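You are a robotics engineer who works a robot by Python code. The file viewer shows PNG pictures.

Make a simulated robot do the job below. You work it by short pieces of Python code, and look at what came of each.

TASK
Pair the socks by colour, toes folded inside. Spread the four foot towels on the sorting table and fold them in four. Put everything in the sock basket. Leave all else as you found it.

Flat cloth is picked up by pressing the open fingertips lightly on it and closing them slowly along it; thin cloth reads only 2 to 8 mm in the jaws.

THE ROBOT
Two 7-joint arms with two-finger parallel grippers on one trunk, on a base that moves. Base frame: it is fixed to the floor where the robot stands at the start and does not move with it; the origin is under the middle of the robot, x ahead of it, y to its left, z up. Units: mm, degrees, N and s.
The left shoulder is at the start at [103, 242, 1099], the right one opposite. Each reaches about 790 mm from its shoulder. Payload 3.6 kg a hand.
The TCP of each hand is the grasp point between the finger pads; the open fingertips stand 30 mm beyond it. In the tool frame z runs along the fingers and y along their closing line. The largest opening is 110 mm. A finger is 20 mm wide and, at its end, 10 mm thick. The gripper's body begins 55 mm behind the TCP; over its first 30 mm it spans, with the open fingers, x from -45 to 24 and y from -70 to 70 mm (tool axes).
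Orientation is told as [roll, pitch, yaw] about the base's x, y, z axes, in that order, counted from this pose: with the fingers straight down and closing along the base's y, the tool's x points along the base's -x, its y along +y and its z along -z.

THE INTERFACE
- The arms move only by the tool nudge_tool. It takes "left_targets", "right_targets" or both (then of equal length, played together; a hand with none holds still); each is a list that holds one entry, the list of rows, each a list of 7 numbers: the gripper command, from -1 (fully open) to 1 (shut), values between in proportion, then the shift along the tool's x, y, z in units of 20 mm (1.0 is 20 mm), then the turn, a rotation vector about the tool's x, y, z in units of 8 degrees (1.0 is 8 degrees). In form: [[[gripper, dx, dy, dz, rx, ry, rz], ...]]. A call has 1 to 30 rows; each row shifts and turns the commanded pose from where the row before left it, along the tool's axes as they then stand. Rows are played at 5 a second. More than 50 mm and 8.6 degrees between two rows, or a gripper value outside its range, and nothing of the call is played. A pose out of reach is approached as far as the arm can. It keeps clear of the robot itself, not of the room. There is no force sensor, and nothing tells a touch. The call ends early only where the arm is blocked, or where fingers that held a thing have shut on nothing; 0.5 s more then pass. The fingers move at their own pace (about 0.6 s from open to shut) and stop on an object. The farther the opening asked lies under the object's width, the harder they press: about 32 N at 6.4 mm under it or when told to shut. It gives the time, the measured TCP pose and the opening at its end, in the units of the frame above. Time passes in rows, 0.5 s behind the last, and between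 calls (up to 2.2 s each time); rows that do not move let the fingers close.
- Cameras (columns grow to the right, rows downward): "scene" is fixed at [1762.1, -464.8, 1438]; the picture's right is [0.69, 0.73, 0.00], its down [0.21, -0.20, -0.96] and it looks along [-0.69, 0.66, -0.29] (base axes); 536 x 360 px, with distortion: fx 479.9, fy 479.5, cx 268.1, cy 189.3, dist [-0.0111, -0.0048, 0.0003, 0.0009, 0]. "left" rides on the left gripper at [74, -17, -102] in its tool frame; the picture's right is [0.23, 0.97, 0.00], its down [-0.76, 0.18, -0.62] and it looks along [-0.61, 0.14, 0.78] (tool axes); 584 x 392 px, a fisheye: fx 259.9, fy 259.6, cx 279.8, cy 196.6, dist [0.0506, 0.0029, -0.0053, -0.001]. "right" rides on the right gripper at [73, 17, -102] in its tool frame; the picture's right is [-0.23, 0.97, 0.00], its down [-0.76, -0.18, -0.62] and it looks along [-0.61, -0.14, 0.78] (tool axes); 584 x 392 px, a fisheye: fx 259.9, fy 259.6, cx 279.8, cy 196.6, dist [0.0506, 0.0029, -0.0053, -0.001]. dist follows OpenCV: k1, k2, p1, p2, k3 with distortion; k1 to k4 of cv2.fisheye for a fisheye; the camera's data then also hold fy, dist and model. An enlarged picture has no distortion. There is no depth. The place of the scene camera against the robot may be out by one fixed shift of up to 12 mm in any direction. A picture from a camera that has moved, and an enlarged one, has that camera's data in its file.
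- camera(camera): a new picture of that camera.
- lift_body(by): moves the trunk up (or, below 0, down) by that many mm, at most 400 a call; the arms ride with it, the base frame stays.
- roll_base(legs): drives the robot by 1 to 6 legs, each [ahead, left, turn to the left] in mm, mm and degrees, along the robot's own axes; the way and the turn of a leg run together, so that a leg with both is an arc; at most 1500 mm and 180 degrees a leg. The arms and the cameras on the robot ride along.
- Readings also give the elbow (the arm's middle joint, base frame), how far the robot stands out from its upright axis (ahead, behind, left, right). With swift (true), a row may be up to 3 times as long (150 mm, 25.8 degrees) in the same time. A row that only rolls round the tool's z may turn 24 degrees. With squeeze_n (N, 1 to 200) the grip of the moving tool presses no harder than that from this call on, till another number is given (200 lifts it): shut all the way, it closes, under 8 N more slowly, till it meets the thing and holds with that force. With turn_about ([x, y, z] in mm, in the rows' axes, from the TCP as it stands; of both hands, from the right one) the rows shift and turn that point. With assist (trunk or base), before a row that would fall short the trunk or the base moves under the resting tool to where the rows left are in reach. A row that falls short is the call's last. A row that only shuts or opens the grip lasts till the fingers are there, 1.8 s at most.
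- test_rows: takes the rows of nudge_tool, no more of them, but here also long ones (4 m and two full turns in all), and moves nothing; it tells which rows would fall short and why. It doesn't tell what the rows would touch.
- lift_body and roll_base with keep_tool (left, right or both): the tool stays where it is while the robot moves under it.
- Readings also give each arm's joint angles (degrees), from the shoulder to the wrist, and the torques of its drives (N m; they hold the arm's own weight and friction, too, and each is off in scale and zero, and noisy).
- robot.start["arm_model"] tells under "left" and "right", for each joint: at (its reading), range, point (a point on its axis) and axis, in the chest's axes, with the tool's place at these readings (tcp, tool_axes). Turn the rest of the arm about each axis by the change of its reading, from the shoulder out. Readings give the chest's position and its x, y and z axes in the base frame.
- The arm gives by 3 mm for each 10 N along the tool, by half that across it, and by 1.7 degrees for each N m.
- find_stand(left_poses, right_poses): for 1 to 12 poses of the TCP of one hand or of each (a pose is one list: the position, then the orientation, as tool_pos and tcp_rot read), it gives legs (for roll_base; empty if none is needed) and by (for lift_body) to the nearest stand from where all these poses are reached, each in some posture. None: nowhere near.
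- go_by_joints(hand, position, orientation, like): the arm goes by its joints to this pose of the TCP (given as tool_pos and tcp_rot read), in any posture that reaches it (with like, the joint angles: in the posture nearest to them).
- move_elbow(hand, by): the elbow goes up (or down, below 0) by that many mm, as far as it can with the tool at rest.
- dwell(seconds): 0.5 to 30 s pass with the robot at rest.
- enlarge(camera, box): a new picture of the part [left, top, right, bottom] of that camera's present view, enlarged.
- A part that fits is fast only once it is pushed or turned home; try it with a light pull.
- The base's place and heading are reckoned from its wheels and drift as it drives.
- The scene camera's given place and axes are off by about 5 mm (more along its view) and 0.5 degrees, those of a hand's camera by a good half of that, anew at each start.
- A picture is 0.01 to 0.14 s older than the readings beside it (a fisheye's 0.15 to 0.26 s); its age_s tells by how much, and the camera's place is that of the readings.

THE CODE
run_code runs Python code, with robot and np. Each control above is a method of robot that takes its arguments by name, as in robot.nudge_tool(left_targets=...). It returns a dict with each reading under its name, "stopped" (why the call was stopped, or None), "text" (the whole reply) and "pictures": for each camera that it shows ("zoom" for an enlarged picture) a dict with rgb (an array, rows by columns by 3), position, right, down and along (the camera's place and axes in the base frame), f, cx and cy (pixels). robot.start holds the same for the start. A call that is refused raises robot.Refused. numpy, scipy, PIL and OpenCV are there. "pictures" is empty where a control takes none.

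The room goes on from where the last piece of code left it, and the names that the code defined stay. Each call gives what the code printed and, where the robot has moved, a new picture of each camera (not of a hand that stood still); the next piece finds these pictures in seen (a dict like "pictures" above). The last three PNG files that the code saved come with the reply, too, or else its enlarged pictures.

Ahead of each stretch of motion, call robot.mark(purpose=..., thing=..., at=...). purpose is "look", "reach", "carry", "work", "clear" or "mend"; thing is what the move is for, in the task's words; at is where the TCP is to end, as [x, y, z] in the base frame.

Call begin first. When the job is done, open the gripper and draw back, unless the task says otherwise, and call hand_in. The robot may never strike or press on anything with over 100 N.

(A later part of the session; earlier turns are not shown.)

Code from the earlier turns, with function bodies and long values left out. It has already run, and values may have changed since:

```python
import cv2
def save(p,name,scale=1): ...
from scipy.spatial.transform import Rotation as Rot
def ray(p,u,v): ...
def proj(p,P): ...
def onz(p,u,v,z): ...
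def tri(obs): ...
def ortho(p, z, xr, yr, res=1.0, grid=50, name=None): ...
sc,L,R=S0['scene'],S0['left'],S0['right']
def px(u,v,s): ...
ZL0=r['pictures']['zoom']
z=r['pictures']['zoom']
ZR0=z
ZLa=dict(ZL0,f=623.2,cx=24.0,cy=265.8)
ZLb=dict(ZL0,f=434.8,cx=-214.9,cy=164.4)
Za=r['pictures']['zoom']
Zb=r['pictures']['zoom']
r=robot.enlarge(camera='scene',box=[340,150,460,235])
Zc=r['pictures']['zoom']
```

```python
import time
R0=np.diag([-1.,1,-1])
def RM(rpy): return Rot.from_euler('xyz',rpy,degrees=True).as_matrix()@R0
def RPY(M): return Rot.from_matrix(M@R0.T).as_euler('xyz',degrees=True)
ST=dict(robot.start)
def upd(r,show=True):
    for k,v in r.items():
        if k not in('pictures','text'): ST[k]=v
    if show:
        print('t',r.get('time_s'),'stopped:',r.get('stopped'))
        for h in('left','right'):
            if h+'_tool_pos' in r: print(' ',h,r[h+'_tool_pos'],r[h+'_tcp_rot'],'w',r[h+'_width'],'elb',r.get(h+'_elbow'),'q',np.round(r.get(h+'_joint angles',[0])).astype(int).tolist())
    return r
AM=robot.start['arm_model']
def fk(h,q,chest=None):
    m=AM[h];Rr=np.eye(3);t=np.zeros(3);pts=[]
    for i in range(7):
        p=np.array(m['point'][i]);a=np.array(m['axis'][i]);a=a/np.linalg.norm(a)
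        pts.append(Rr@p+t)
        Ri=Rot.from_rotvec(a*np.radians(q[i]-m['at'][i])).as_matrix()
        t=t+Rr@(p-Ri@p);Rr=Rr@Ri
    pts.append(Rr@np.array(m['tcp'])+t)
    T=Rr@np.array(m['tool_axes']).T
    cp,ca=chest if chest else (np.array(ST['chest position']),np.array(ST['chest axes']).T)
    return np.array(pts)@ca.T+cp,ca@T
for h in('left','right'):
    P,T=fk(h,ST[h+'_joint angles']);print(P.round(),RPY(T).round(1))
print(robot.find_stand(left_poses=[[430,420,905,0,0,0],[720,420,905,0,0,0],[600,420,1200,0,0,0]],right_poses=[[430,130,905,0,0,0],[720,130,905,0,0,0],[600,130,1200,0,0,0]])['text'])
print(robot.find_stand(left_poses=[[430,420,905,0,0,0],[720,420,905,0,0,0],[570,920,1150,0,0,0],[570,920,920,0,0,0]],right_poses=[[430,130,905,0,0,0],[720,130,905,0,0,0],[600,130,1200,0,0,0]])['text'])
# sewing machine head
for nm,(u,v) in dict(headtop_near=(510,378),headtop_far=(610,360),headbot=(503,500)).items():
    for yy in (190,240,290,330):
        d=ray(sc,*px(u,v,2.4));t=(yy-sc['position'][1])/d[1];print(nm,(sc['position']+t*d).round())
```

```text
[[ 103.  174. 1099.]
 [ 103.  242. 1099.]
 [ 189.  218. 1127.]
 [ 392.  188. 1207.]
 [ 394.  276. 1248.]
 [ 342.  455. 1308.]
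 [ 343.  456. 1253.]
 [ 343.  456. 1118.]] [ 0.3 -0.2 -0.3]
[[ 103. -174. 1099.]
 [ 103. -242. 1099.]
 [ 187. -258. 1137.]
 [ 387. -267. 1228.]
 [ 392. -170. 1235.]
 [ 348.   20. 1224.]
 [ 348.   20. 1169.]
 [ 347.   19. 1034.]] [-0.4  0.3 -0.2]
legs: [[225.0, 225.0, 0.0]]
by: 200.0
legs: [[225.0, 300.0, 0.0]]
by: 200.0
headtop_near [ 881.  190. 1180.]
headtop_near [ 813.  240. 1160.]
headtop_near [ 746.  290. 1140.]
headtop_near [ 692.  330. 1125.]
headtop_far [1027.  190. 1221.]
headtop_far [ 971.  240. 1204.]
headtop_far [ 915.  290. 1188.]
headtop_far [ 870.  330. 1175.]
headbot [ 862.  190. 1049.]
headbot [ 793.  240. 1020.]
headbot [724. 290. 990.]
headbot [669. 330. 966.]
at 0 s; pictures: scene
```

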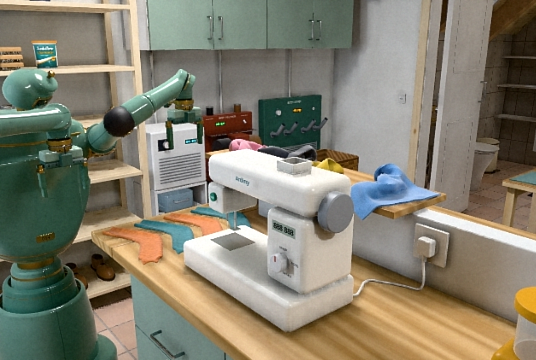

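```python
robot.mark(purpose='reach',thing='socks',at=[450,300,1230])
r=upd(robot.lift_body(by=220));print(r['text'])
```

```text
t 3.3 stopped: None
  left [344.3, 456.4, 1335.9] [0.5, -0.1, -0.4] w 109.9 elb [337.0, 191.1, 1405.9] q [107, -14, 66, 102, 11, 147, 26]
  right [347.8, 19.3, 1252.9] [-0.1, 0.2, -0.1] w 109.9 elb [315.0, -267.1, 1468.0] q [122, 10, -97, 102, -93, 99, -122]
time_s: 3.3
left_tool_pos: [344.3, 456.4, 1335.9]
left_tcp_rot: [0.5, -0.1, -0.4]
left_width: 109.9
left_joint angles: [106.8, -14.2, 66.3, 101.9, 10.8, 146.9, 25.8]
left_joint torques: [10.41, -0.89, -5.28, -1.78, -0.1, -0.06, -0.04]
left_elbow: [337.0, 191.1, 1405.9]
right_tool_pos: [347.8, 19.3, 1252.9]
right_tcp_rot: [-0.1, 0.2, -0.1]
right_width: 109.9
right_joint angles: [121.8, 9.9, -97.4, 102.3, -93.0, 99.3, -121.7]
right_joint torques: [11.92, 3.14, 5.7, -3.12, 0.02, 0.1, 0.07]
right_elbow: [315.0, -267.1, 1468.0]
trunk travel left (down, up): [-436.0, 327.0]
robot x, y, heading: [-3.1, -0.0, -0.0]
stands out: [410.0, 300.0, 530.0, 320.0]
chest position: [20.2, 0.3, 1321.9]
chest axes: [[0.9985, 0.0, -0.0544], [0.0, 1.0, -0.0001], [0.0544, 0.0001, 0.9985]]
at 3 s; pictures: scene, right, left
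```

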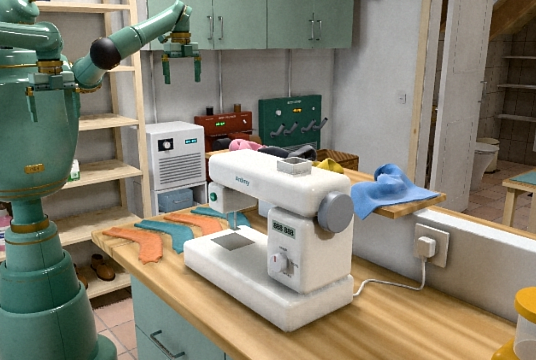

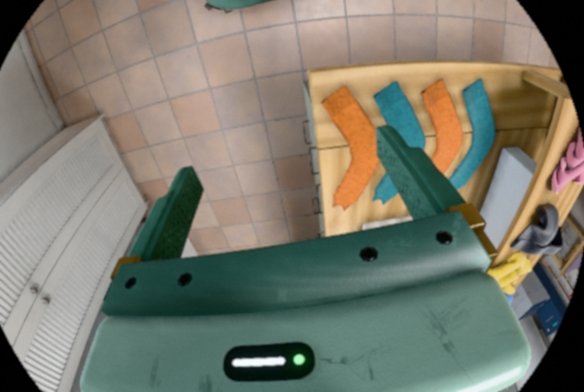

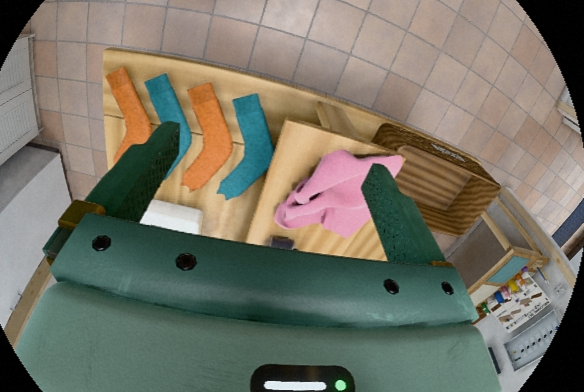

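```python
S1=dict(seen)
def zoom(cam,box,name=None,scale=2):
    z=robot.enlarge(camera=cam,box=[int(b) for b in box])['pictures']['zoom']
    if name: save(z,name,scale)
    return z
Z1a=zoom('left',[90,30,310,250],'a.png')
Z1b=zoom('left',[260,90,510,270],'b.png')
ortho(S1['right'],880,(330,850),(0,600),0.6,50,'c.png');
```

```text
at 3 s; pictures: a.png, b.png, c.png
```

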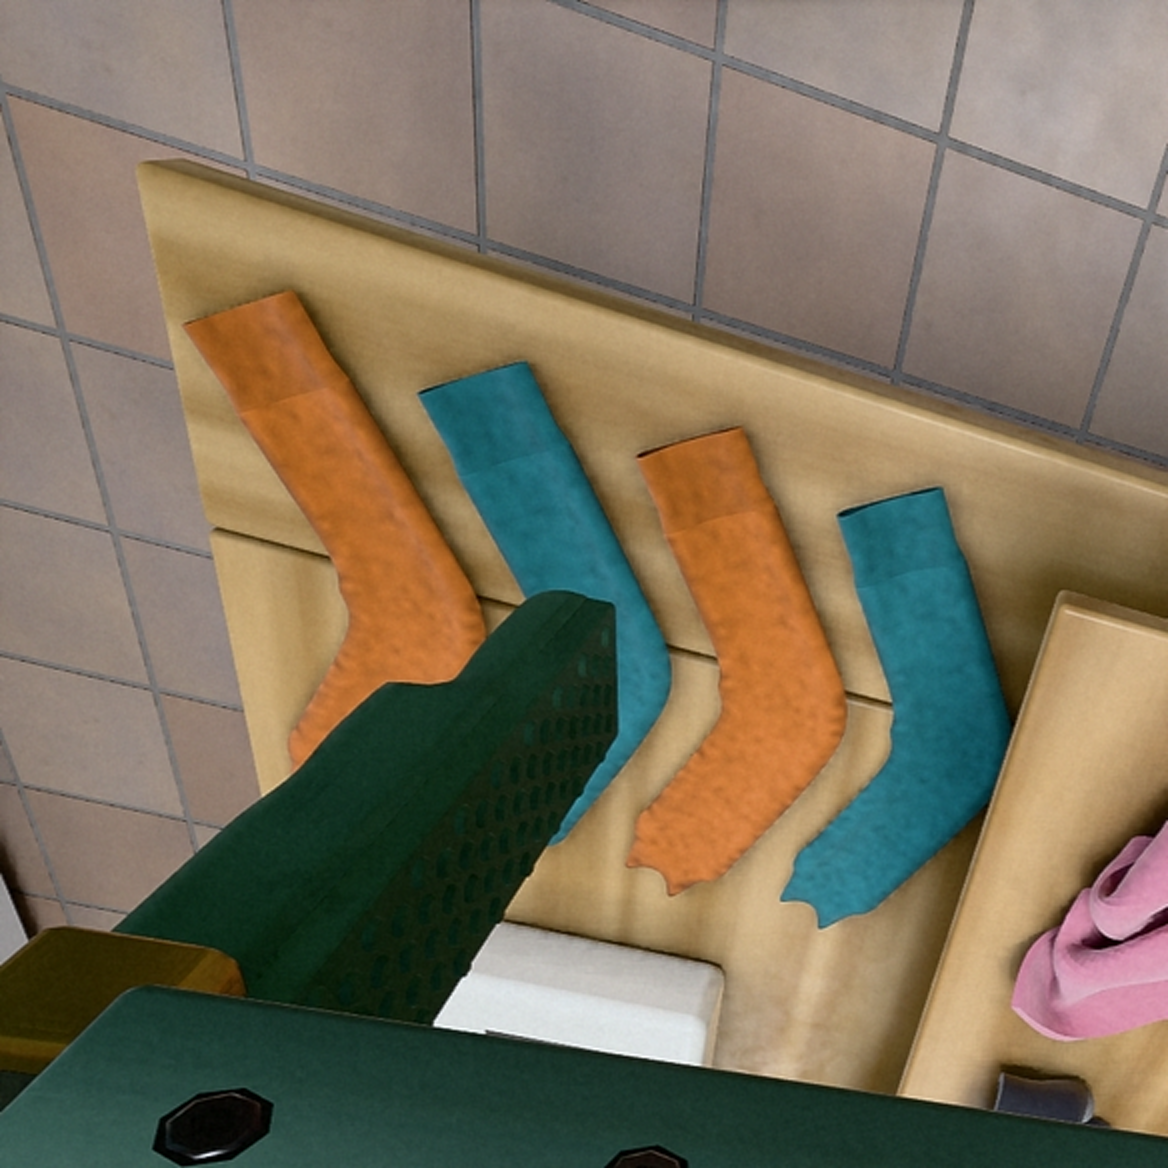

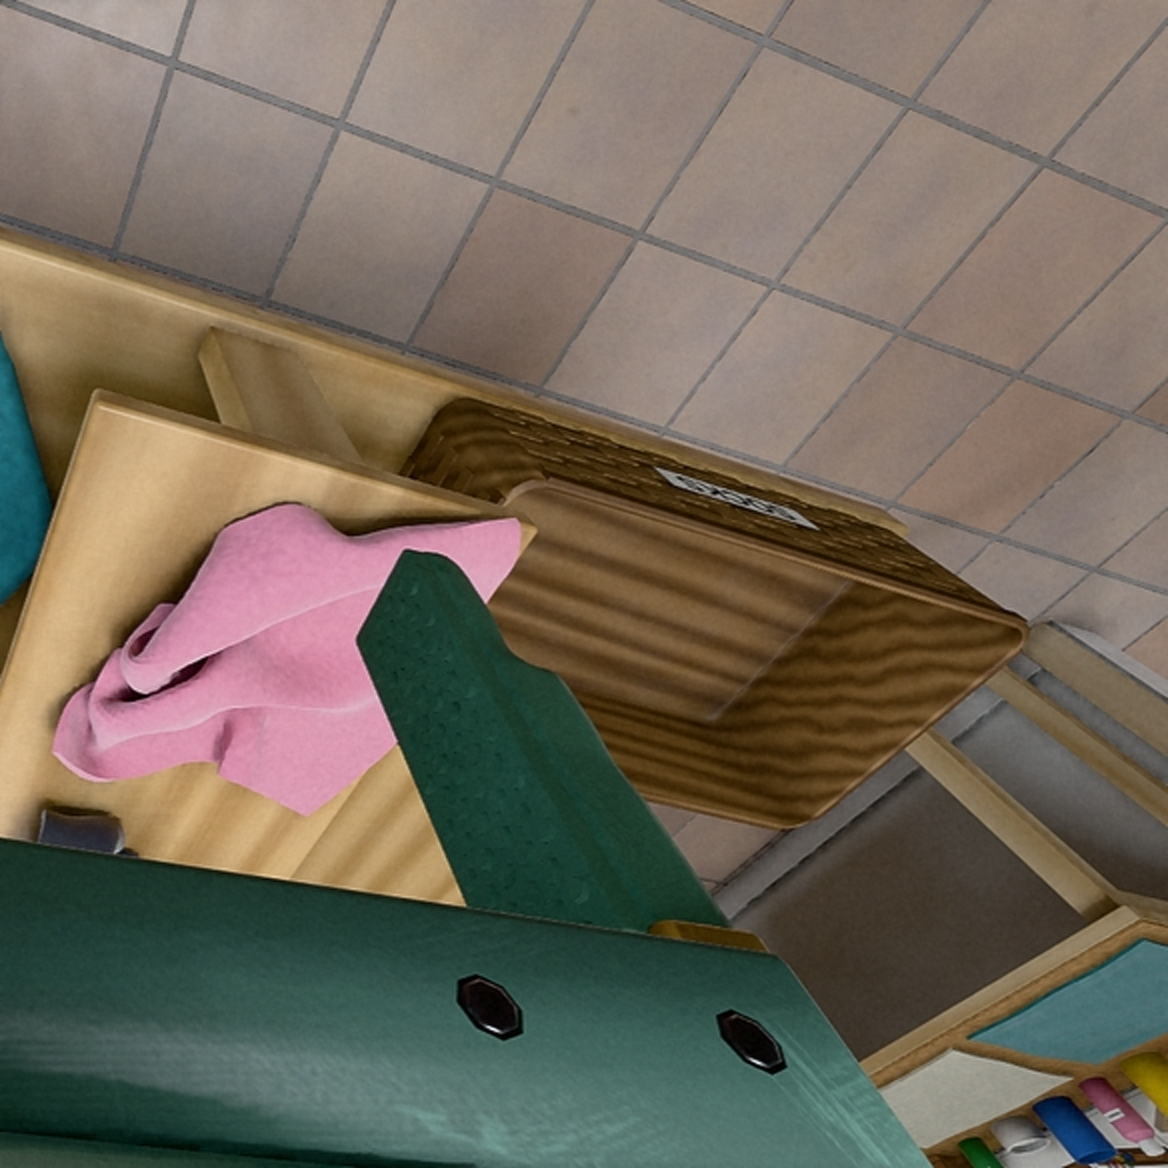

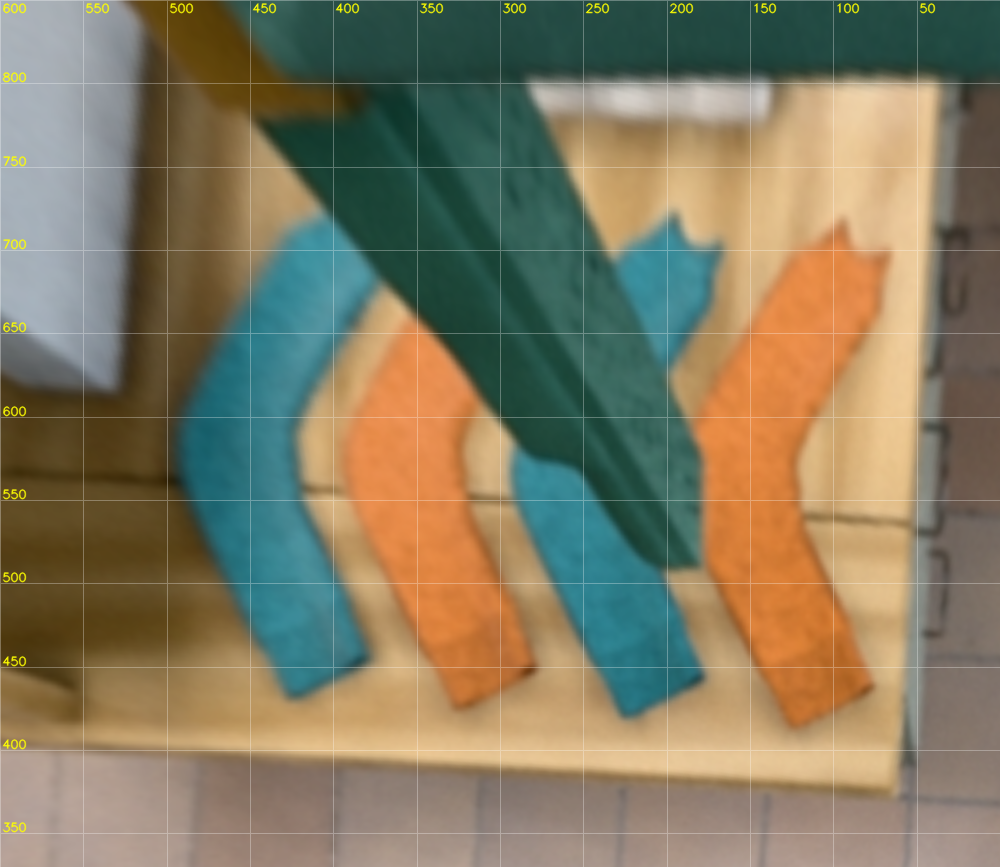

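```python
def T2(*obs,s=2): return tri([(p,*px(u,v,s)) for p,u,v in obs])
R1=S1['right'];L1=S1['left']
def via(p,z,x,y): return tuple(proj(p,[x,y,z]))
for nm,(u,v),(x,y) in [('o1a',(185,323),(438,76)),('o1b',(292,291),(414,123)),('t1a',(419,393),(443,178)),('t1b',(526,362),(420,225)),('o2a',(638,456),(449,279)),('o2b',(742,428),(425,325)),('t2a',(838,514),(455,379)),('t2b',(943,489),(431,425)),('corner',(138,165),(380,63)),('seam',(211,528),(536,55))]:
    print(nm,tri([(Z1a,*px(u,v,2)),(R1,*via(R1,880,x,y))]))
print('shelf c',T2((Z1b,97,400),(ZLa,140,680)),T2((Z1b,536,527),(ZLb,355,585)))
print('leg',T2((Z1b,212,328),(ZLa,350,290)))
print('tablecorner L',T2((Z1b,907,527),(ZLb,708,400)))
print('basket rim near-left',T2((Z1b,1027,630),(ZLb,960,597)))
print('basket rim far-left',T2((Z1b,795,827),(ZLb,545,790),(Zb,875,315)))
print('basket rim near-right',T2((Z1b,530,480),(ZLb,285,433)))
print('basket floor far-left',T2((Z1b,712,720),(ZLb,400,605)))
ortho(Z1a,880,(330,850),(0,600),0.6,50,'a.png');
ortho(Z1b,1062,(380,750),(450,850),0.45,50,'b.png');
ortho(Z1b,1030,(380,800),(700,1150),0.5,50,'c.png');
```

```text
o1a (array([437.1,  75.4, 887.5]), [1.5, 1.5])
o1b (array([414.7, 122.9, 880.9]), [0.9, 0.9])
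t1a (array([444.1, 176.6, 885.4]), [2.8, 2.8])
t1b (array([421.9, 225.6, 878.7]), [1.4, 1.4])
o2a (array([451.9, 278.9, 880.9]), [3.0, 3.0])
o2b (array([429.3, 328.7, 874.5]), [2.4, 2.4])
t2a (array([459.4, 381.3, 877.8]), [3.3, 3.3])
t2b (array([437.3, 433.6, 870.2]), [2.9, 2.9])
corner (array([381. ,  63.4, 874.2]), [0.3, 0.3])
seam (array([540.9,  55. , 876.6]), [2.6, 2.6])
shelf c (array([ 408.5,  485.5, 1075.4]), [0.9, 0.9]) (array([ 424. ,  698.8, 1074.4]), [0.0, 0.0])
leg (array([423.1, 567.7, 881.5]), [0.7, 0.7])
tablecorner L (array([ 444.5, 1088.1,  890.4]), [0.8, 0.8])
basket rim near-left (array([ 451.2, 1079.4, 1006.2]), [1.4, 1.4])
basket rim far-left (array([ 646.3, 1086.8,  998.5]), [3.6, 2.8, 1.3])
basket rim near-right (array([ 427.3,  729.4, 1006.4]), [0.6, 0.6])
basket floor far-left (array([ 631.3, 1070.5,  894. ]), [1.8, 1.8])
at 3 s; pictures: a.png, b.png, c.png
```

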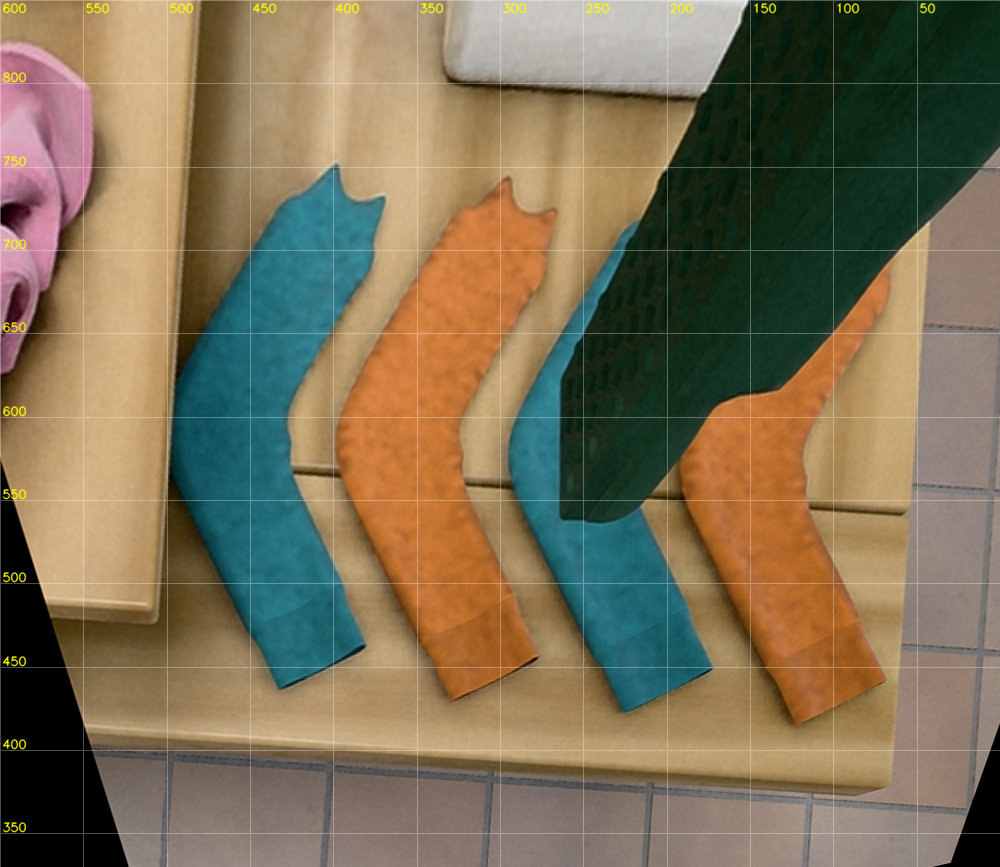

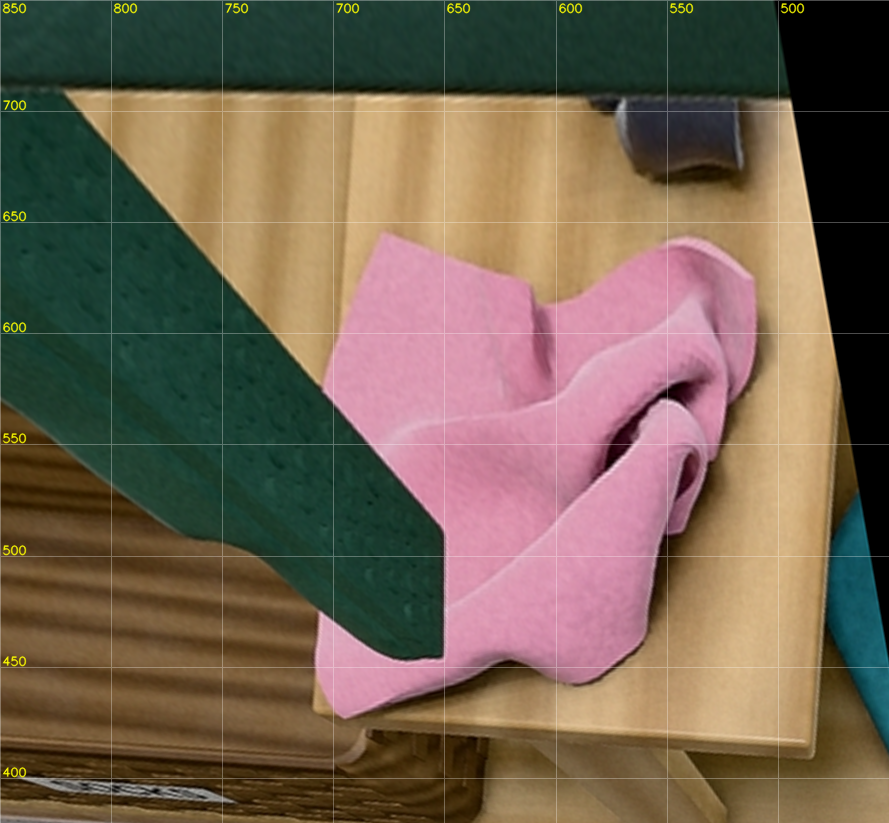

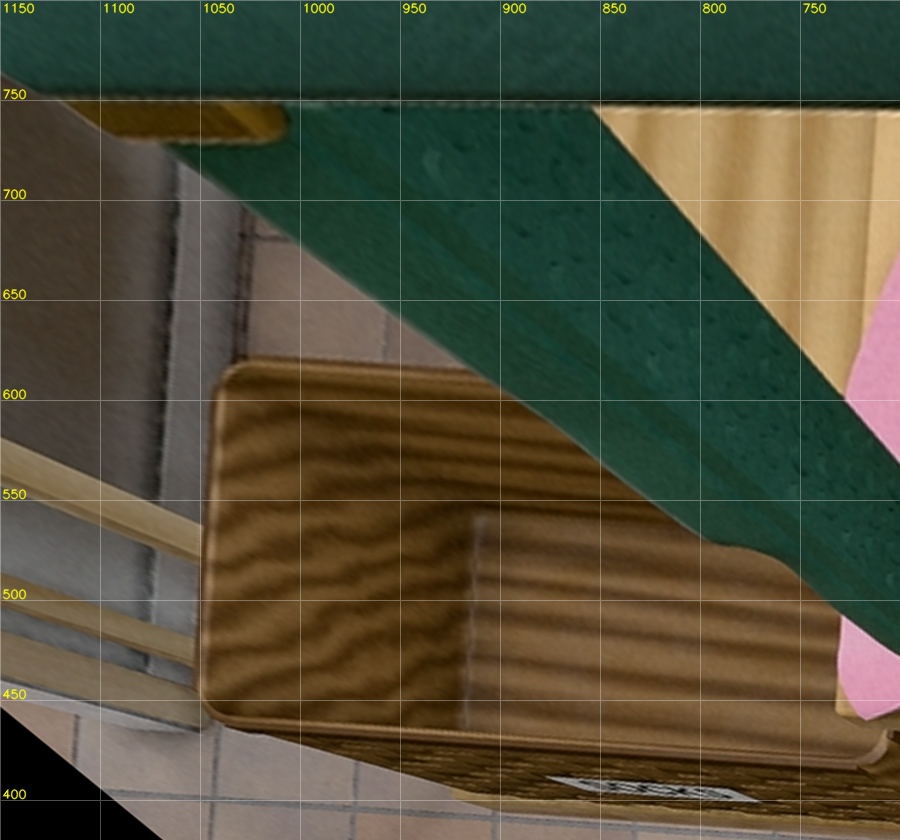

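```python
Zs=zoom('scene',[0,0,180,360])
im=cv2.resize(Zs['rgb'],None,fx=2,fy=2,interpolation=cv2.INTER_CUBIC)
rr=np.array([sc['right'][0],sc['right'][1],0])
v=np.array([0,0,0])-sc['position'];v[2]=0;v/=np.linalg.norm(v);side=np.array([v[1],-v[0],0])
for zz in range(500,1500,100):
    for k in (0,100,200,300):
        u=proj(Zs,np.array([0,0,zz])+side*k)*2
        cv2.circle(im,(int(u[0]),int(u[1])),3,(255,0,0),-1)
    cv2.putText(im,str(zz),(int(u[0])+5,int(u[1])),0,0.5,(255,255,0),1)
print(side,im.shape)
save(im,'a.png')
Zr=zoom('right',[480,120,584,380],'b.png')
```

```text
[0.25505237 0.96692724 0.        ] (714, 1072, 3)
at 3 s; pictures: a.png, b.png
```

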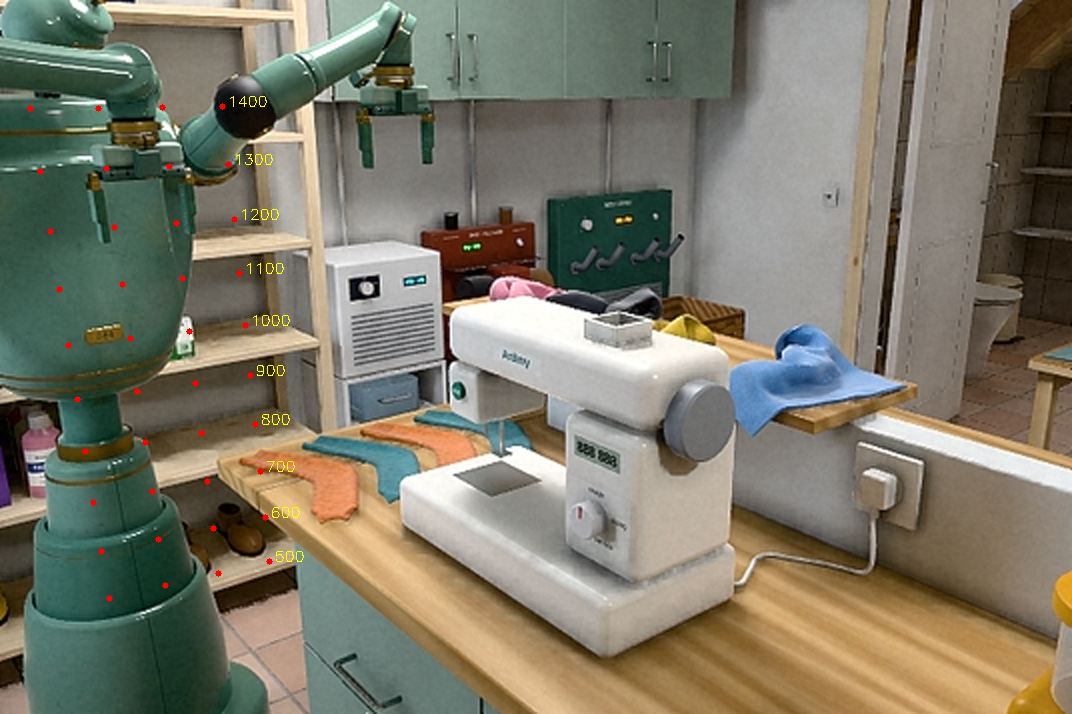

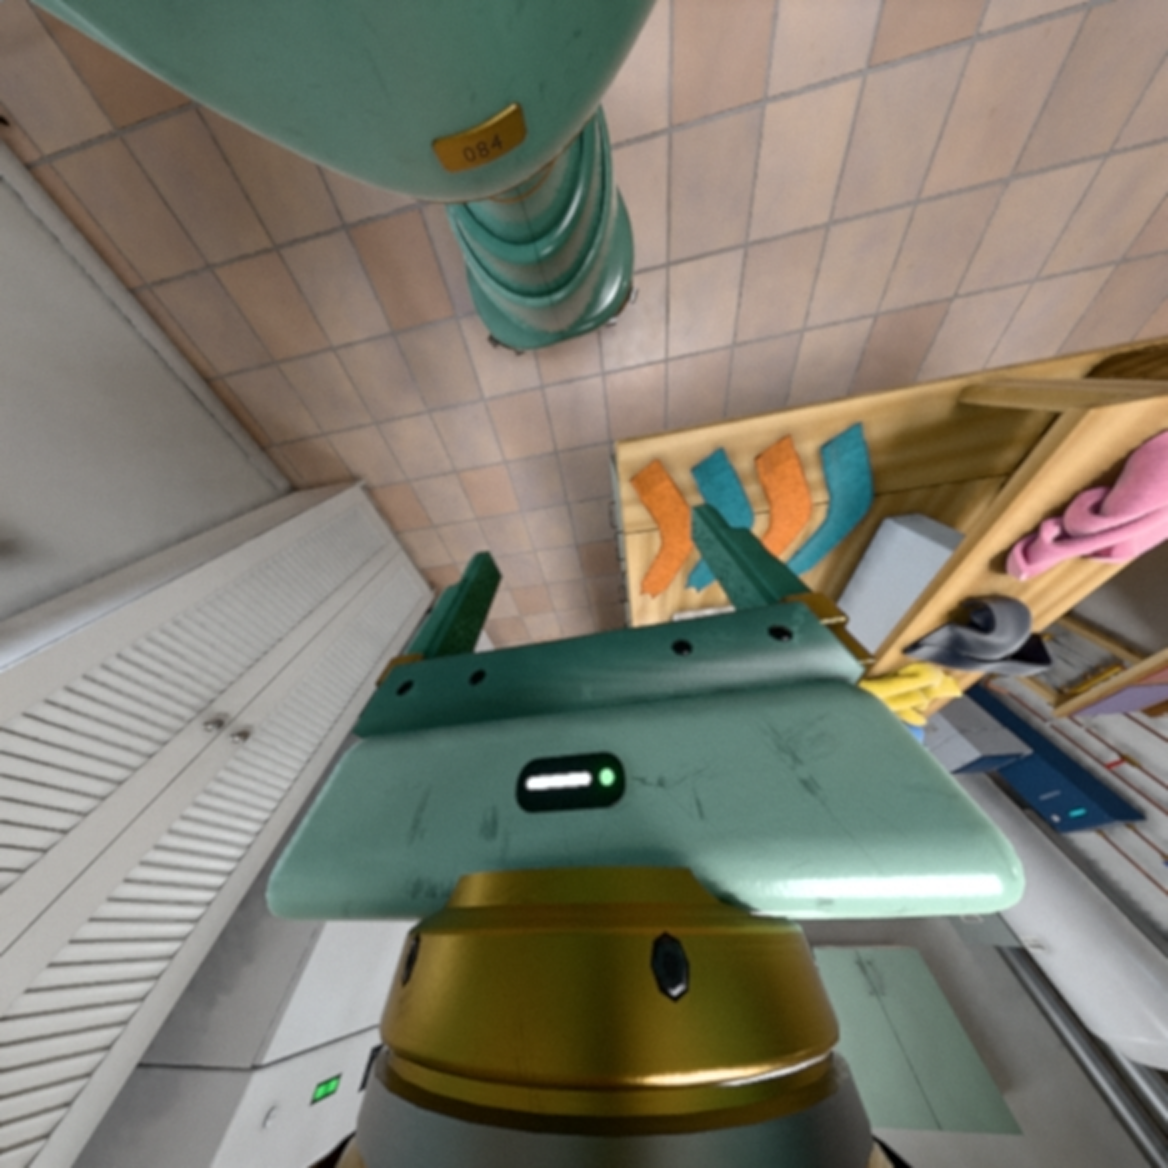

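```python
from scipy.optimize import least_squares
def chest_at(bx,by,hd,lift=220):
    # from readings at lift 0 and 220
    f=lift/220;ang=13.5+(3.1-13.5)*f if lift<=285 else 0
    ox=max(87.4+(23.3-87.4)*f,3)
    Rz=Rot.from_euler('z',hd,degrees=True).as_matrix()
    return np.array([bx,by,1103+lift])+Rz@np.array([ox,0,0]),Rz@Rot.from_euler('y',ang,degrees=True).as_matrix()
def ik(h,pos,rpy,chest=None,q0=None,w=0.03):
    rg=np.array(AM[h]['range']);q0=np.array(q0 if q0 is not None else ST[h+'_joint angles'],float);M=RM(rpy)
    def f(q):
        P,T=fk(h,q,chest)
        return np.r_[P[-1]-pos,Rot.from_matrix(T@M.T).as_rotvec()*200,w*(q-q0)]
    s=least_squares(f,np.clip(q0,rg[:,0]+3.1,rg[:,1]-3.1),bounds=(rg[:,0]+3,rg[:,1]-3),max_nfev=60)
    return s.x,np.linalg.norm(s.fun[:6]),fk(h,s.x,chest)[0]
for st in [(150,280,-25),(160,300,-30),(160,300,-15)]:
    ch=chest_at(*st);print(st)
    for h,p,rpy in [('left',[700,315,908],[0,0,-30]),('left',[686,108,908],[0,0,-30]),('left',[707,418,908],[0,0,-30]),('right',[465,313,908],[0,0,23]),('right',[453,107,908],[0,0,23]),('right',[472,416,908],[0,0,23])]:
        q,e,P=ik(h,np.array(p),rpy,ch);print(' ',h,p,round(e,1),q.round().astype(int),'elb',P[3].round())
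print(onz(Zr,*px(520,350,2),60),onz(Zr,*px(635,290,2),60))
```

```text
(150, 280, -25)
  left [700, 315, 908] 0.1 [ 34 -20  32  81 106 122 106] elb [ 411.  323. 1080.]
  left [686, 108, 908] 0.1 [ 51 -20   7  37 129 103 154] elb [ 463.  286. 1147.]
  left [707, 418, 908] 0.1 [ 41 -20  55  87 100 117  87] elb [ 434.  321. 1094.]
  right [465, 313, 908] 0.1 [  68  -20 -111   73 -135   86 -152] elb [ 372.   56. 1193.]
  right [453, 107, 908] 0.0 [  87    8 -127   99 -121   64 -147] elb [ 358. -104. 1272.]
  right [472, 416, 908] 57.4 [  48  -20  -94   73 -161   93 -161] elb [ 324.   80. 1121.]
(160, 300, -30)
  left [700, 315, 908] 0.1 [ 31 -20  33  87 105 125 105] elb [ 412.  328. 1070.]
  left [686, 108, 908] 0.1 [ 47 -20  10  46 124 109 152] elb [ 461.  288. 1128.]
  left [707, 418, 908] 0.1 [ 37 -20  55  93 100 121  86] elb [ 434.  324. 1082.]
  right [465, 313, 908] 0.1 [  67  -20 -111   75 -138   88 -156] elb [ 359.   59. 1187.]
  right [453, 107, 908] 0.0 [  87    6 -127   97 -120   63 -153] elb [ 339.  -94. 1273.]
  right [472, 416, 908] 56.0 [  48  -20  -96   75 -161   93 -163] elb [ 314.   87. 1119.]
(160, 300, -15)
  left [700, 315, 908] 0.1 [ 36 -20  15  67 115 119 120] elb [ 418.  378. 1091.]
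  left [686, 108, 908] 72.4 [ 71 -20 144   5  24  73 157] elb [ 500.  365. 1189.]
  left [707, 418, 908] 0.1 [ 37 -20  33  76 106 120 100] elb [ 420.  385. 1087.]
  right [465, 313, 908] 0.0 [  82  -13 -124   88 -120   69 -130] elb [ 444.   68. 1251.]
  right [453, 107, 908] 0.0 [  88   22 -129  111 -130   63 -137] elb [ 398. -114. 1276.]
  right [472, 416, 908] 10.1 [  52  -20  -94   69 -161  102 -158] elb [ 379.  130. 1136.]
[ 169.72183931 -179.41978202   60.        ] [116.18506938 242.10921111  60.        ]
at 3 s; pictures: none, as the robot has not moved
```

```python
# fast FK
_AX={h:np.array(AM[h]['axis'])/np.linalg.norm(AM[h]['axis'],axis=1)[:,None] for h in AM}
_PT={h:np.array(AM[h]['point']) for h in AM}
def _sk(a): return np.array([[0,-a[2],a[1]],[a[2],0,-a[0]],[-a[1],a[0],0]])
_K={h:[(_sk(a),_sk(a)@_sk(a)) for a in _AX[h]] for h in AM}
def fkj(h,q,chest=None):
    m=AM[h];Rr=np.eye(3);t=np.zeros(3);pts=np.zeros((8,3));ax=np.zeros((7,3));I=np.eye(3)
    d=np.radians(np.asarray(q)-m['at'])
    for i in range(7):
        p=_PT[h][i];pts[i]=Rr@p+t;ax[i]=Rr@_AX[h][i]
        Ri=I+np.sin(d[i])*_K[h][i][0]+(1-np.cos(d[i]))*_K[h][i][1]
        t=t+Rr@(p-Ri@p);Rr=Rr@Ri
    pts[7]=Rr@np.array(m['tcp'])+t;T=Rr@np.array(m['tool_axes']).T
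    cp,ca=chest if chest else (np.array(ST['chest position']),np.array(ST['chest axes']).T)
    return pts@ca.T+cp,ca@T,ax@ca.T
def ik2(h,pos,M,q0,chest=None,it=80,center=0.15):
    rg=np.array(AM[h]['range']);q=np.array(q0,float);mid=rg.mean(1);hw=(rg[:,1]-rg[:,0])/2
    for k in range(it):
        P,T,A=fkj(h,q,chest);E=M@T.T
        w=0.5*np.array([E[2,1]-E[1,2],E[0,2]-E[2,0],E[1,0]-E[0,1]])
        s=np.linalg.norm(w);ang=np.arctan2(s,(np.trace(E)-1)/2);w=w/max(s,1e-9)*ang
        e=np.r_[pos-P[7],w*200]
        J=np.vstack([np.cross(A,P[7]-P[:7]).T,A.T*200])*np.pi/180
        Ji=J.T@np.linalg.inv(J@J.T+0.05*np.eye(6))
        mg=hw-abs(q-mid);g=-np.sign(q-mid)*np.exp(-mg/15)*30*center
        dq=Ji@e+(np.eye(7)-Ji@J)@g
        dq*=min(1,15/max(abs(dq).max(),1e-9));q=np.clip(q+dq,rg[:,0],rg[:,1])
        if center==0 and np.linalg.norm(e)<0.05: break
    return q,np.linalg.norm(e),(hw-abs(q-mid)).min(),P
QN={'right':[90,20,-110,90,-110,70,-120],'left':[90,20,110,90,110,70,120]}
def ev(st,poses,lift=220,show=False):
    ch=chest_at(*st,lift);worst=99
    for h,p,rpy in poses:
        q,e,mg,P=ik2(h,np.array(p,float),RM(rpy),QN[h],ch,it=40,center=0.4)
        s=mg if e<3 else -e;worst=min(worst,s)
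        if show: print(' ',h,p,rpy,round(e,1),round(mg),q.round().astype(int),'elb',P[3].round())
    return worst
res=[]
t0=time.time()
for far,near in (('left','right'),('right','left')):
  for tl in (0,15):
    poses=[(far,[700,315,908],[0,-tl,-30]),(far,[686,108,908],[0,-tl,-30]),(near,[465,313,908],[0,0,23]),(near,[453,107,908],[0,0,23])]
    for hd in ((-40,-25,-10,0) if far=='left' else (-3,10,25,40)):
        for by in (100,170,240,310,380):
            res.append((round(ev((150,by,hd),poses),1),far,tl,by,hd))
print(time.time()-t0)
for x in sorted(res,reverse=True)[:16]: print(x)
print(RM([0,-15,0])[:,2])
```

```text
1.8703391551971436
(np.float64(-10.1), 'left', 0, 380, -40)
(np.float64(-31.3), 'left', 0, 310, -25)
(np.float64(-61.7), 'left', 0, 310, -40)
(np.float64(-76.4), 'left', 15, 310, -40)
(np.float64(-88.8), 'left', 0, 380, -25)
(np.float64(-109.2), 'left', 0, 240, -25)
(np.float64(-117.8), 'left', 15, 380, -40)
(np.float64(-151.7), 'left', 15, 240, -25)
(np.float64(-159.2), 'left', 15, 240, -40)
(np.float64(-159.2), 'left', 0, 240, -40)
(np.float64(-159.4), 'left', 0, 240, -10)
(np.float64(-163.3), 'left', 0, 170, -10)
(np.float64(-163.8), 'left', 15, 170, -25)
(np.float64(-163.8), 'left', 0, 170, -25)
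(np.float64(-177.2), 'left', 15, 100, -10)
(np.float64(-177.2), 'left', 0, 100, -10)
[ 0.25881905  0.         -0.96592583]
at 3 s; pictures: none, as the robot has not moved
```

```python
poses=[('left',[700,315,908],[0,0,-30]),('left',[686,108,908],[0,0,-30]),('right',[465,313,908],[0,0,23]),('right',[453,107,908],[0,0,23])]
ev((160,300,-30),poses,show=True)
def ik3(h,pos,M,q0,chest=None,it=60,center=0.4):
    rg=np.array(AM[h]['range']);q=np.array(q0,float);mid=rg.mean(1);hw=(rg[:,1]-rg[:,0])/2
    for k in range(it):
        P,T,A=fkj(h,q,chest);E=M@T.T
        w=0.5*np.array([E[2,1]-E[1,2],E[0,2]-E[2,0],E[1,0]-E[0,1]])
        s=np.linalg.norm(w);ang=np.arctan2(s,(np.trace(E)-1)/2);w=w/max(s,1e-9)*ang
        e=np.r_[pos-P[7],w*200]
        J=np.vstack([np.cross(A,P[7]-P[:7]).T,A.T*200])*np.pi/180
        mg=hw-abs(q-mid);g=-np.sign(q-mid)*np.exp(-mg/15)*30*center*(1 if k<it-6 else 0)
        free=np.ones(7)
        for _ in range(3):
            Jf=J*free;Ji=Jf.T@np.linalg.inv(Jf@Jf.T+0.02*np.eye(6))
            dq=Ji@e+(np.eye(7)-Ji@Jf)@(g*free)
            bad=(mg<0.5)&(dq*np.sign(q-mid)>0)&(free>0)
            if not bad.any(): break
            free[bad]=0
        dq*=min(1,10/max(abs(dq).max(),1e-9));q=np.clip(q+dq,rg[:,0],rg[:,1])
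        if center==0 and np.linalg.norm(e)<0.05: break
    return q,np.linalg.norm(e),(hw-abs(q-mid)).min(),P
SEEDS={'left':[[90,20,110,90,110,70,120],[40,0,50,80,100,110,90],[100,-10,66,100,10,140,26],[30,20,60,80,30,110,30]]}
SEEDS['right']=[[a,b,-c,d,-e,f,-g] for a,b,c,d,e,f,g in SEEDS['left']]
def ev(st,poses,lift=220,show=False):
    ch=chest_at(*st,lift);worst=99
    for h,p,rpy in poses:
        best=None
        for sd in SEEDS[h][:2]:
            q,e,mg,P=ik3(h,np.array(p,float),RM(rpy),sd,ch,it=45)
            s=mg if e<3 else -e
            if best is None or s>best[0]: best=(s,q,P)
        s,q,P=best;worst=min(worst,s)
        if show: print(' ',h,p,rpy,round(s),q.round().astype(int),'elb',P[3].round())
    return worst
ev((160,300,-30),poses,show=True)
res=[]
for far,near in (('left','right'),('right','left')):
  for tl in (0,15):
    poses=[(far,[700,315,908],[0,-tl,-30]),(far,[686,108,908],[0,-tl,-30]),(near,[465,313,908],[0,0,23]),(near,[453,107,908],[0,0,23])]
    for hd in ((-40,-25,-10,0) if far=='left' else (-3,10,25,40)):
        for by in (100,170,240,310,380):
            res.append((round(float(ev((150,by,hd),poses)),1),far,tl,by,hd))
for x in sorted(res,reverse=True)[:16]: print(x)
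```

```text
left [700, 315, 908] [0, 0, -30] 10.5 0 [ 95 -23 139  87  71  49 108] elb [ 521.  250. 1310.]
  left [686, 108, 908] [0, 0, -30] 114.3 0 [ 86 -23 133  52  45  59 154] elb [ 519.  254. 1268.]
  right [465, 313, 908] [0, 0, 23] 0.2 2 [  70  -21 -114   75 -133   84 -153] elb [ 364.   61. 1200.]
  right [453, 107, 908] [0, 0, 23] 0.1 17 [  85    8 -124   97 -123   67 -155] elb [ 333.  -99. 1262.]
  left [700, 315, 908] [0, 0, -30] 22 [ 24  -1   8  87 125 137 120] elb [ 437.  421. 1040.]
  left [686, 108, 908] [0, 0, -30] 7 [ 46 -16   0  46 133 110 155] elb [ 472.  301. 1123.]
  right [465, 313, 908] [0, 0, 23] 2 [  70  -21 -113   75 -133   85 -153] elb [ 364.   61. 1199.]
  right [453, 107, 908] [0, 0, 23] 17 [  85    8 -124   97 -123   67 -155] elb [ 333.  -99. 1262.]
(3.0, 'left', 15, 310, -25)
(0.0, 'left', 15, 380, -40)
(0.0, 'left', 15, 240, -10)
(0.0, 'left', 15, 170, 0)
(0.0, 'left', 0, 380, -40)
(-3.1, 'left', 15, 170, -10)
(-3.1, 'left', 0, 170, -10)
(-3.5, 'left', 0, 310, -25)
(-3.8, 'left', 15, 240, -25)
(-3.8, 'left', 0, 240, -25)
(-11.1, 'left', 15, 310, -40)
(-11.1, 'left', 0, 310, -40)
(-13.4, 'right', 15, 100, 25)
(-14.8, 'left', 0, 240, -10)
(-17.6, 'right', 0, 100, 25)
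(-17.8, 'left', 0, 170, 0)
at 3 s; pictures: none, as the robot has not moved
```

```python
# obstacles (boxes in a frame turned -3 deg about the table corner), first-stand coordinates
TC=np.array([381.,63.,0]);Rt=Rot.from_euler('z',-3.3,degrees=True).as_matrix()
def tf(P): return (np.asarray(P,float)-TC)@Rt
print('shelf',tf([408,485,1075]).round(),tf([424,699,1075]).round(),tf([1222,432,1070]).round(),'mach',tf([784,150,878]).round(),tf([800,333,878]).round(),'basket',tf([427,729,1005]).round(),tf([646,1087,1000]).round(),'div',tf([615,530,878]).round())
BOX={'shelf':([0,420,1048],[830,645,1075]),'mach':([395,105,878],[815,300,945]),'head':([410,150,945],[815,295,1175]),'div':([205,478,878],[1500,560,1050]),'leg':([10,505,878],[35,570,1050]),'table':([0,0,835],[1500,1040,878]),'basket':([5,660,878],[215,1040,1005])}
def dbox(P,b):
    Q=tf(P);lo,hi=np.array(b[0]),np.array(b[1])
    return np.linalg.norm(np.maximum(np.maximum(lo-Q,Q-hi),0),axis=-1)
def arm_pts(P,T):
    pts=[];rad=[]
    for a,b,r in ((1,3,52),(3,4,55),(4,5,45),(5,6,45)):
        for s in np.linspace(0,1,6): pts.append(P[a]+(P[b]-P[a])*s);rad.append(r)
    for x,y,z,r in [(-10,0,-130,42),(-10,-42,-85,35),(-10,42,-85,35),(-10,0,-85,35),(74,0,-102,32)]:
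        pts.append(P[7]+T@np.array([x,y,z]));rad.append(r)
    return np.array(pts),np.array(rad)
def clear(h,q,chest=None,skip=()):
    P,T,_=fkj(h,q,chest);pts,rad=arm_pts(P,T)
    return min((float((dbox(pts,b)-rad).min()),n) for n,b in BOX.items() if n not in skip)
def chestclear(h,q,chest=None):
    P,T,_=fkj(h,q,chest);pts,rad=arm_pts(P,T)
    cp,ca=chest if chest else (np.array(ST['chest position']),np.array(ST['chest axes']).T)
    Q=(pts[4:]-cp)@ca;rad=rad[4:]
    k=np.clip((Q[:,2]+430)/130,0,1)**0.5*0.35+0.65
    rho=np.hypot(Q[:,0]/165,Q[:,1]/200)/k
    d=np.hypot(Q[:,0],Q[:,1])*(1-1/rho)
    dz=np.maximum(np.maximum(-430-Q[:,2],Q[:,2]-100),0)
    return float((np.where(dz>0,np.hypot(np.maximum(d,0),dz),d)-rad).min())
def tiltM(yaw,tl): return RM([0,-tl,yaw])
def score(h,p,M,ch):
    best=None
    for sd in SEEDS[h][:2]:
        q,e,mg,P=ik3(h,np.array(p,float),M,sd,ch,it=40)
        s=min(mg,clear(h,q,ch)[0]/2,chestclear(h,q,ch)/2+5) if e<3 else -50-e
        if best is None or s>best[0]: best=(float(s),q,P)
    return best
res=[]
t0=time.time()
stands=[(150,by,hd,lf) for lf in (150,220) for by in (170,240,310) for hd in (-30,-15,0)]+[(170,by,hd,lf) for lf in (150,220) for by in (60,140) for hd in (15,30)]+[(560,-210,87,lf) for lf in (150,220)]+[(420,-200,65,lf) for lf in (150,220)]+[(300,-100,45,lf) for lf in (150,220)]
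for st in stands:
    ch=chest_at(*st)
    far,near=('left','right') if st[2]<=0 else ('right','left')
    out=[]
    for h,pts,y0 in ((far,[[700,315,908],[686,108,908]],-30),(near,[[465,313,908],[453,107,908]],23)):
        b=max((min(score(h,p,tiltM(y0+dy,tl),ch)[0] for p in pts),dy,tl) for dy in (0,90,-90,180) for tl in (-20,0,20))
        out.append(b)
    res.append((round(min(o[0] for o in out)),st,[(round(o[0]),o[1],o[2]) for o in out]))
print(time.time()-t0)
for x in sorted(res,reverse=True)[:16]: print(x)
```

```text
shelf [   3.  423. 1075.] [   6.  637. 1075.] [ 818.  417. 1070.] mach [397. 110. 878.] [403. 294. 878.] basket [   8.  668. 1005.] [ 206. 1038. 1000.] div [207. 480. 878.]
18.780060529708862
(11, (150, 310, -30, 150), [(11, -90, -20), (15, 90, 20)])
(8, (150, 240, -15, 150), [(8, 0, 20), (19, 90, 20)])
(7, (150, 310, -30, 220), [(7, -90, 20), (13, 90, 20)])
(6, (150, 170, -15, 150), [(15, -90, -20), (6, 90, 20)])
(4, (150, 240, -15, 220), [(4, 0, 20), (17, 90, 20)])
(4, (150, 170, 0, 150), [(4, 0, 20), (20, -90, -20)])
(4, (150, 170, -15, 220), [(10, -90, 0), (4, 90, 20)])
(3, (150, 240, -30, 150), [(11, -90, -20), (3, 90, 20)])
(2, (150, 240, -30, 220), [(16, -90, 0), (2, 90, 20)])
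(0, (560, -210, 87, 220), [(1, 0, 20), (0, 0, 0)])
(0, (150, 240, 0, 150), [(0, 0, 20), (18, 180, 20)])
(0, (150, 170, 0, 220), [(0, 0, 20), (20, -90, -20)])
(-7, (420, -200, 65, 150), [(9, 90, 20), (-7, 0, 20)])
(-8, (150, 310, -15, 150), [(-8, 0, 20), (28, -90, -20)])
(-9, (420, -200, 65, 220), [(7, 90, 20), (-9, 0, 0)])
(-16, (170, 60, 30, 220), [(23, -90, -20), (-16, -90, -20)])
at 3 s; pictures: none, as the robot has not moved
```

```python
robot.mark(purpose='reach',thing='socks',at=[505,290,1253])
r=upd(robot.roll_base(legs=[[150,295,-3.3]]));print(r['text'])
```

```text
t 6.3 stopped: None
  left [528.4, 716.3, 1337.0] [0.4, 0.0, -3.6] w 109.9 elb [506.1, 453.0, 1407.0] q [107, -14, 66, 102, 10, 147, 26]
  right [507.5, 280.0, 1253.9] [-0.4, 0.5, -3.4] w 109.9 elb [459.0, -2.1, 1468.1] q [122, 10, -98, 102, -93, 100, -122]
time_s: 6.3
left_tool_pos: [528.4, 716.3, 1337.0]
left_tcp_rot: [0.4, 0.0, -3.6]
left_width: 109.9
left_joint angles: [107.1, -14.1, 66.5, 101.7, 10.5, 147.0, 25.8]
left_joint torques: [10.1, -0.68, -5.42, -1.54, 0.03, -0.07, -0.07]
left_elbow: [506.1, 453.0, 1407.0]
right_tool_pos: [507.5, 280.0, 1253.9]
right_tcp_rot: [-0.4, 0.5, -3.4]
right_width: 109.9
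right_joint angles: [121.9, 9.7, -97.5, 101.8, -92.7, 99.8, -122.2]
right_joint torques: [11.33, 2.58, 5.2, -2.91, -0.01, -0.05, 0.11]
right_elbow: [459.0, -2.1, 1468.1]
trunk travel left (down, up): [-435.0, 328.0]
robot x, y, heading: [156.2, 281.6, -3.4]
stands out: [410.0, 330.0, 530.0, 320.0]
chest position: [179.0, 279.3, 1322.0]
chest axes: [[0.9969, -0.0566, -0.0538], [0.0567, 0.9984, 0.0004], [0.0537, -0.0034, 0.9986]]
at 6 s; pictures: scene, right, left
```

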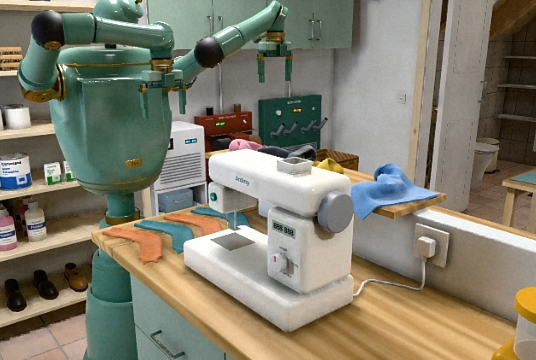

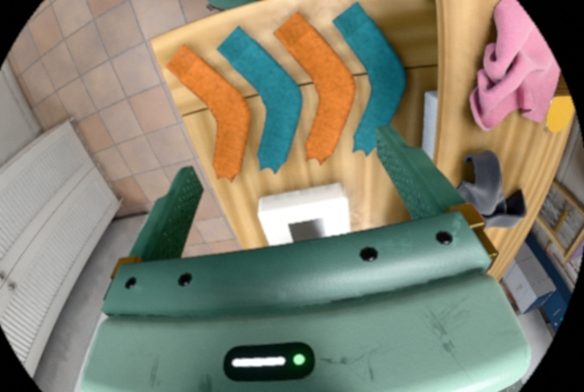

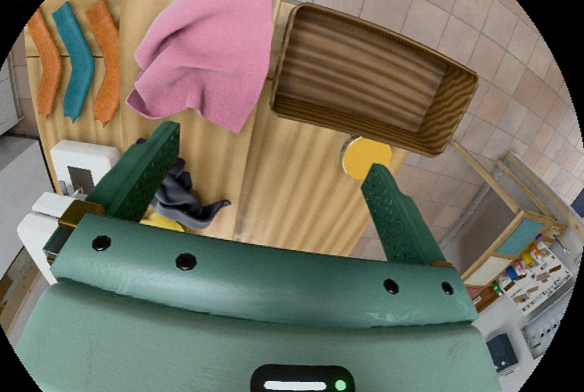

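```python
S2=dict(seen)
W2=zoom('left',[380,150,584,392],'b.png')
ortho(S2['right'],880,(350,850),(0,560),0.55,50,'a.png');
ortho(S2['left'],1075,(380,1000),(400,800),0.6,50,'c.png');
```

```text
at 6 s; pictures: b.png, a.png, c.png
```

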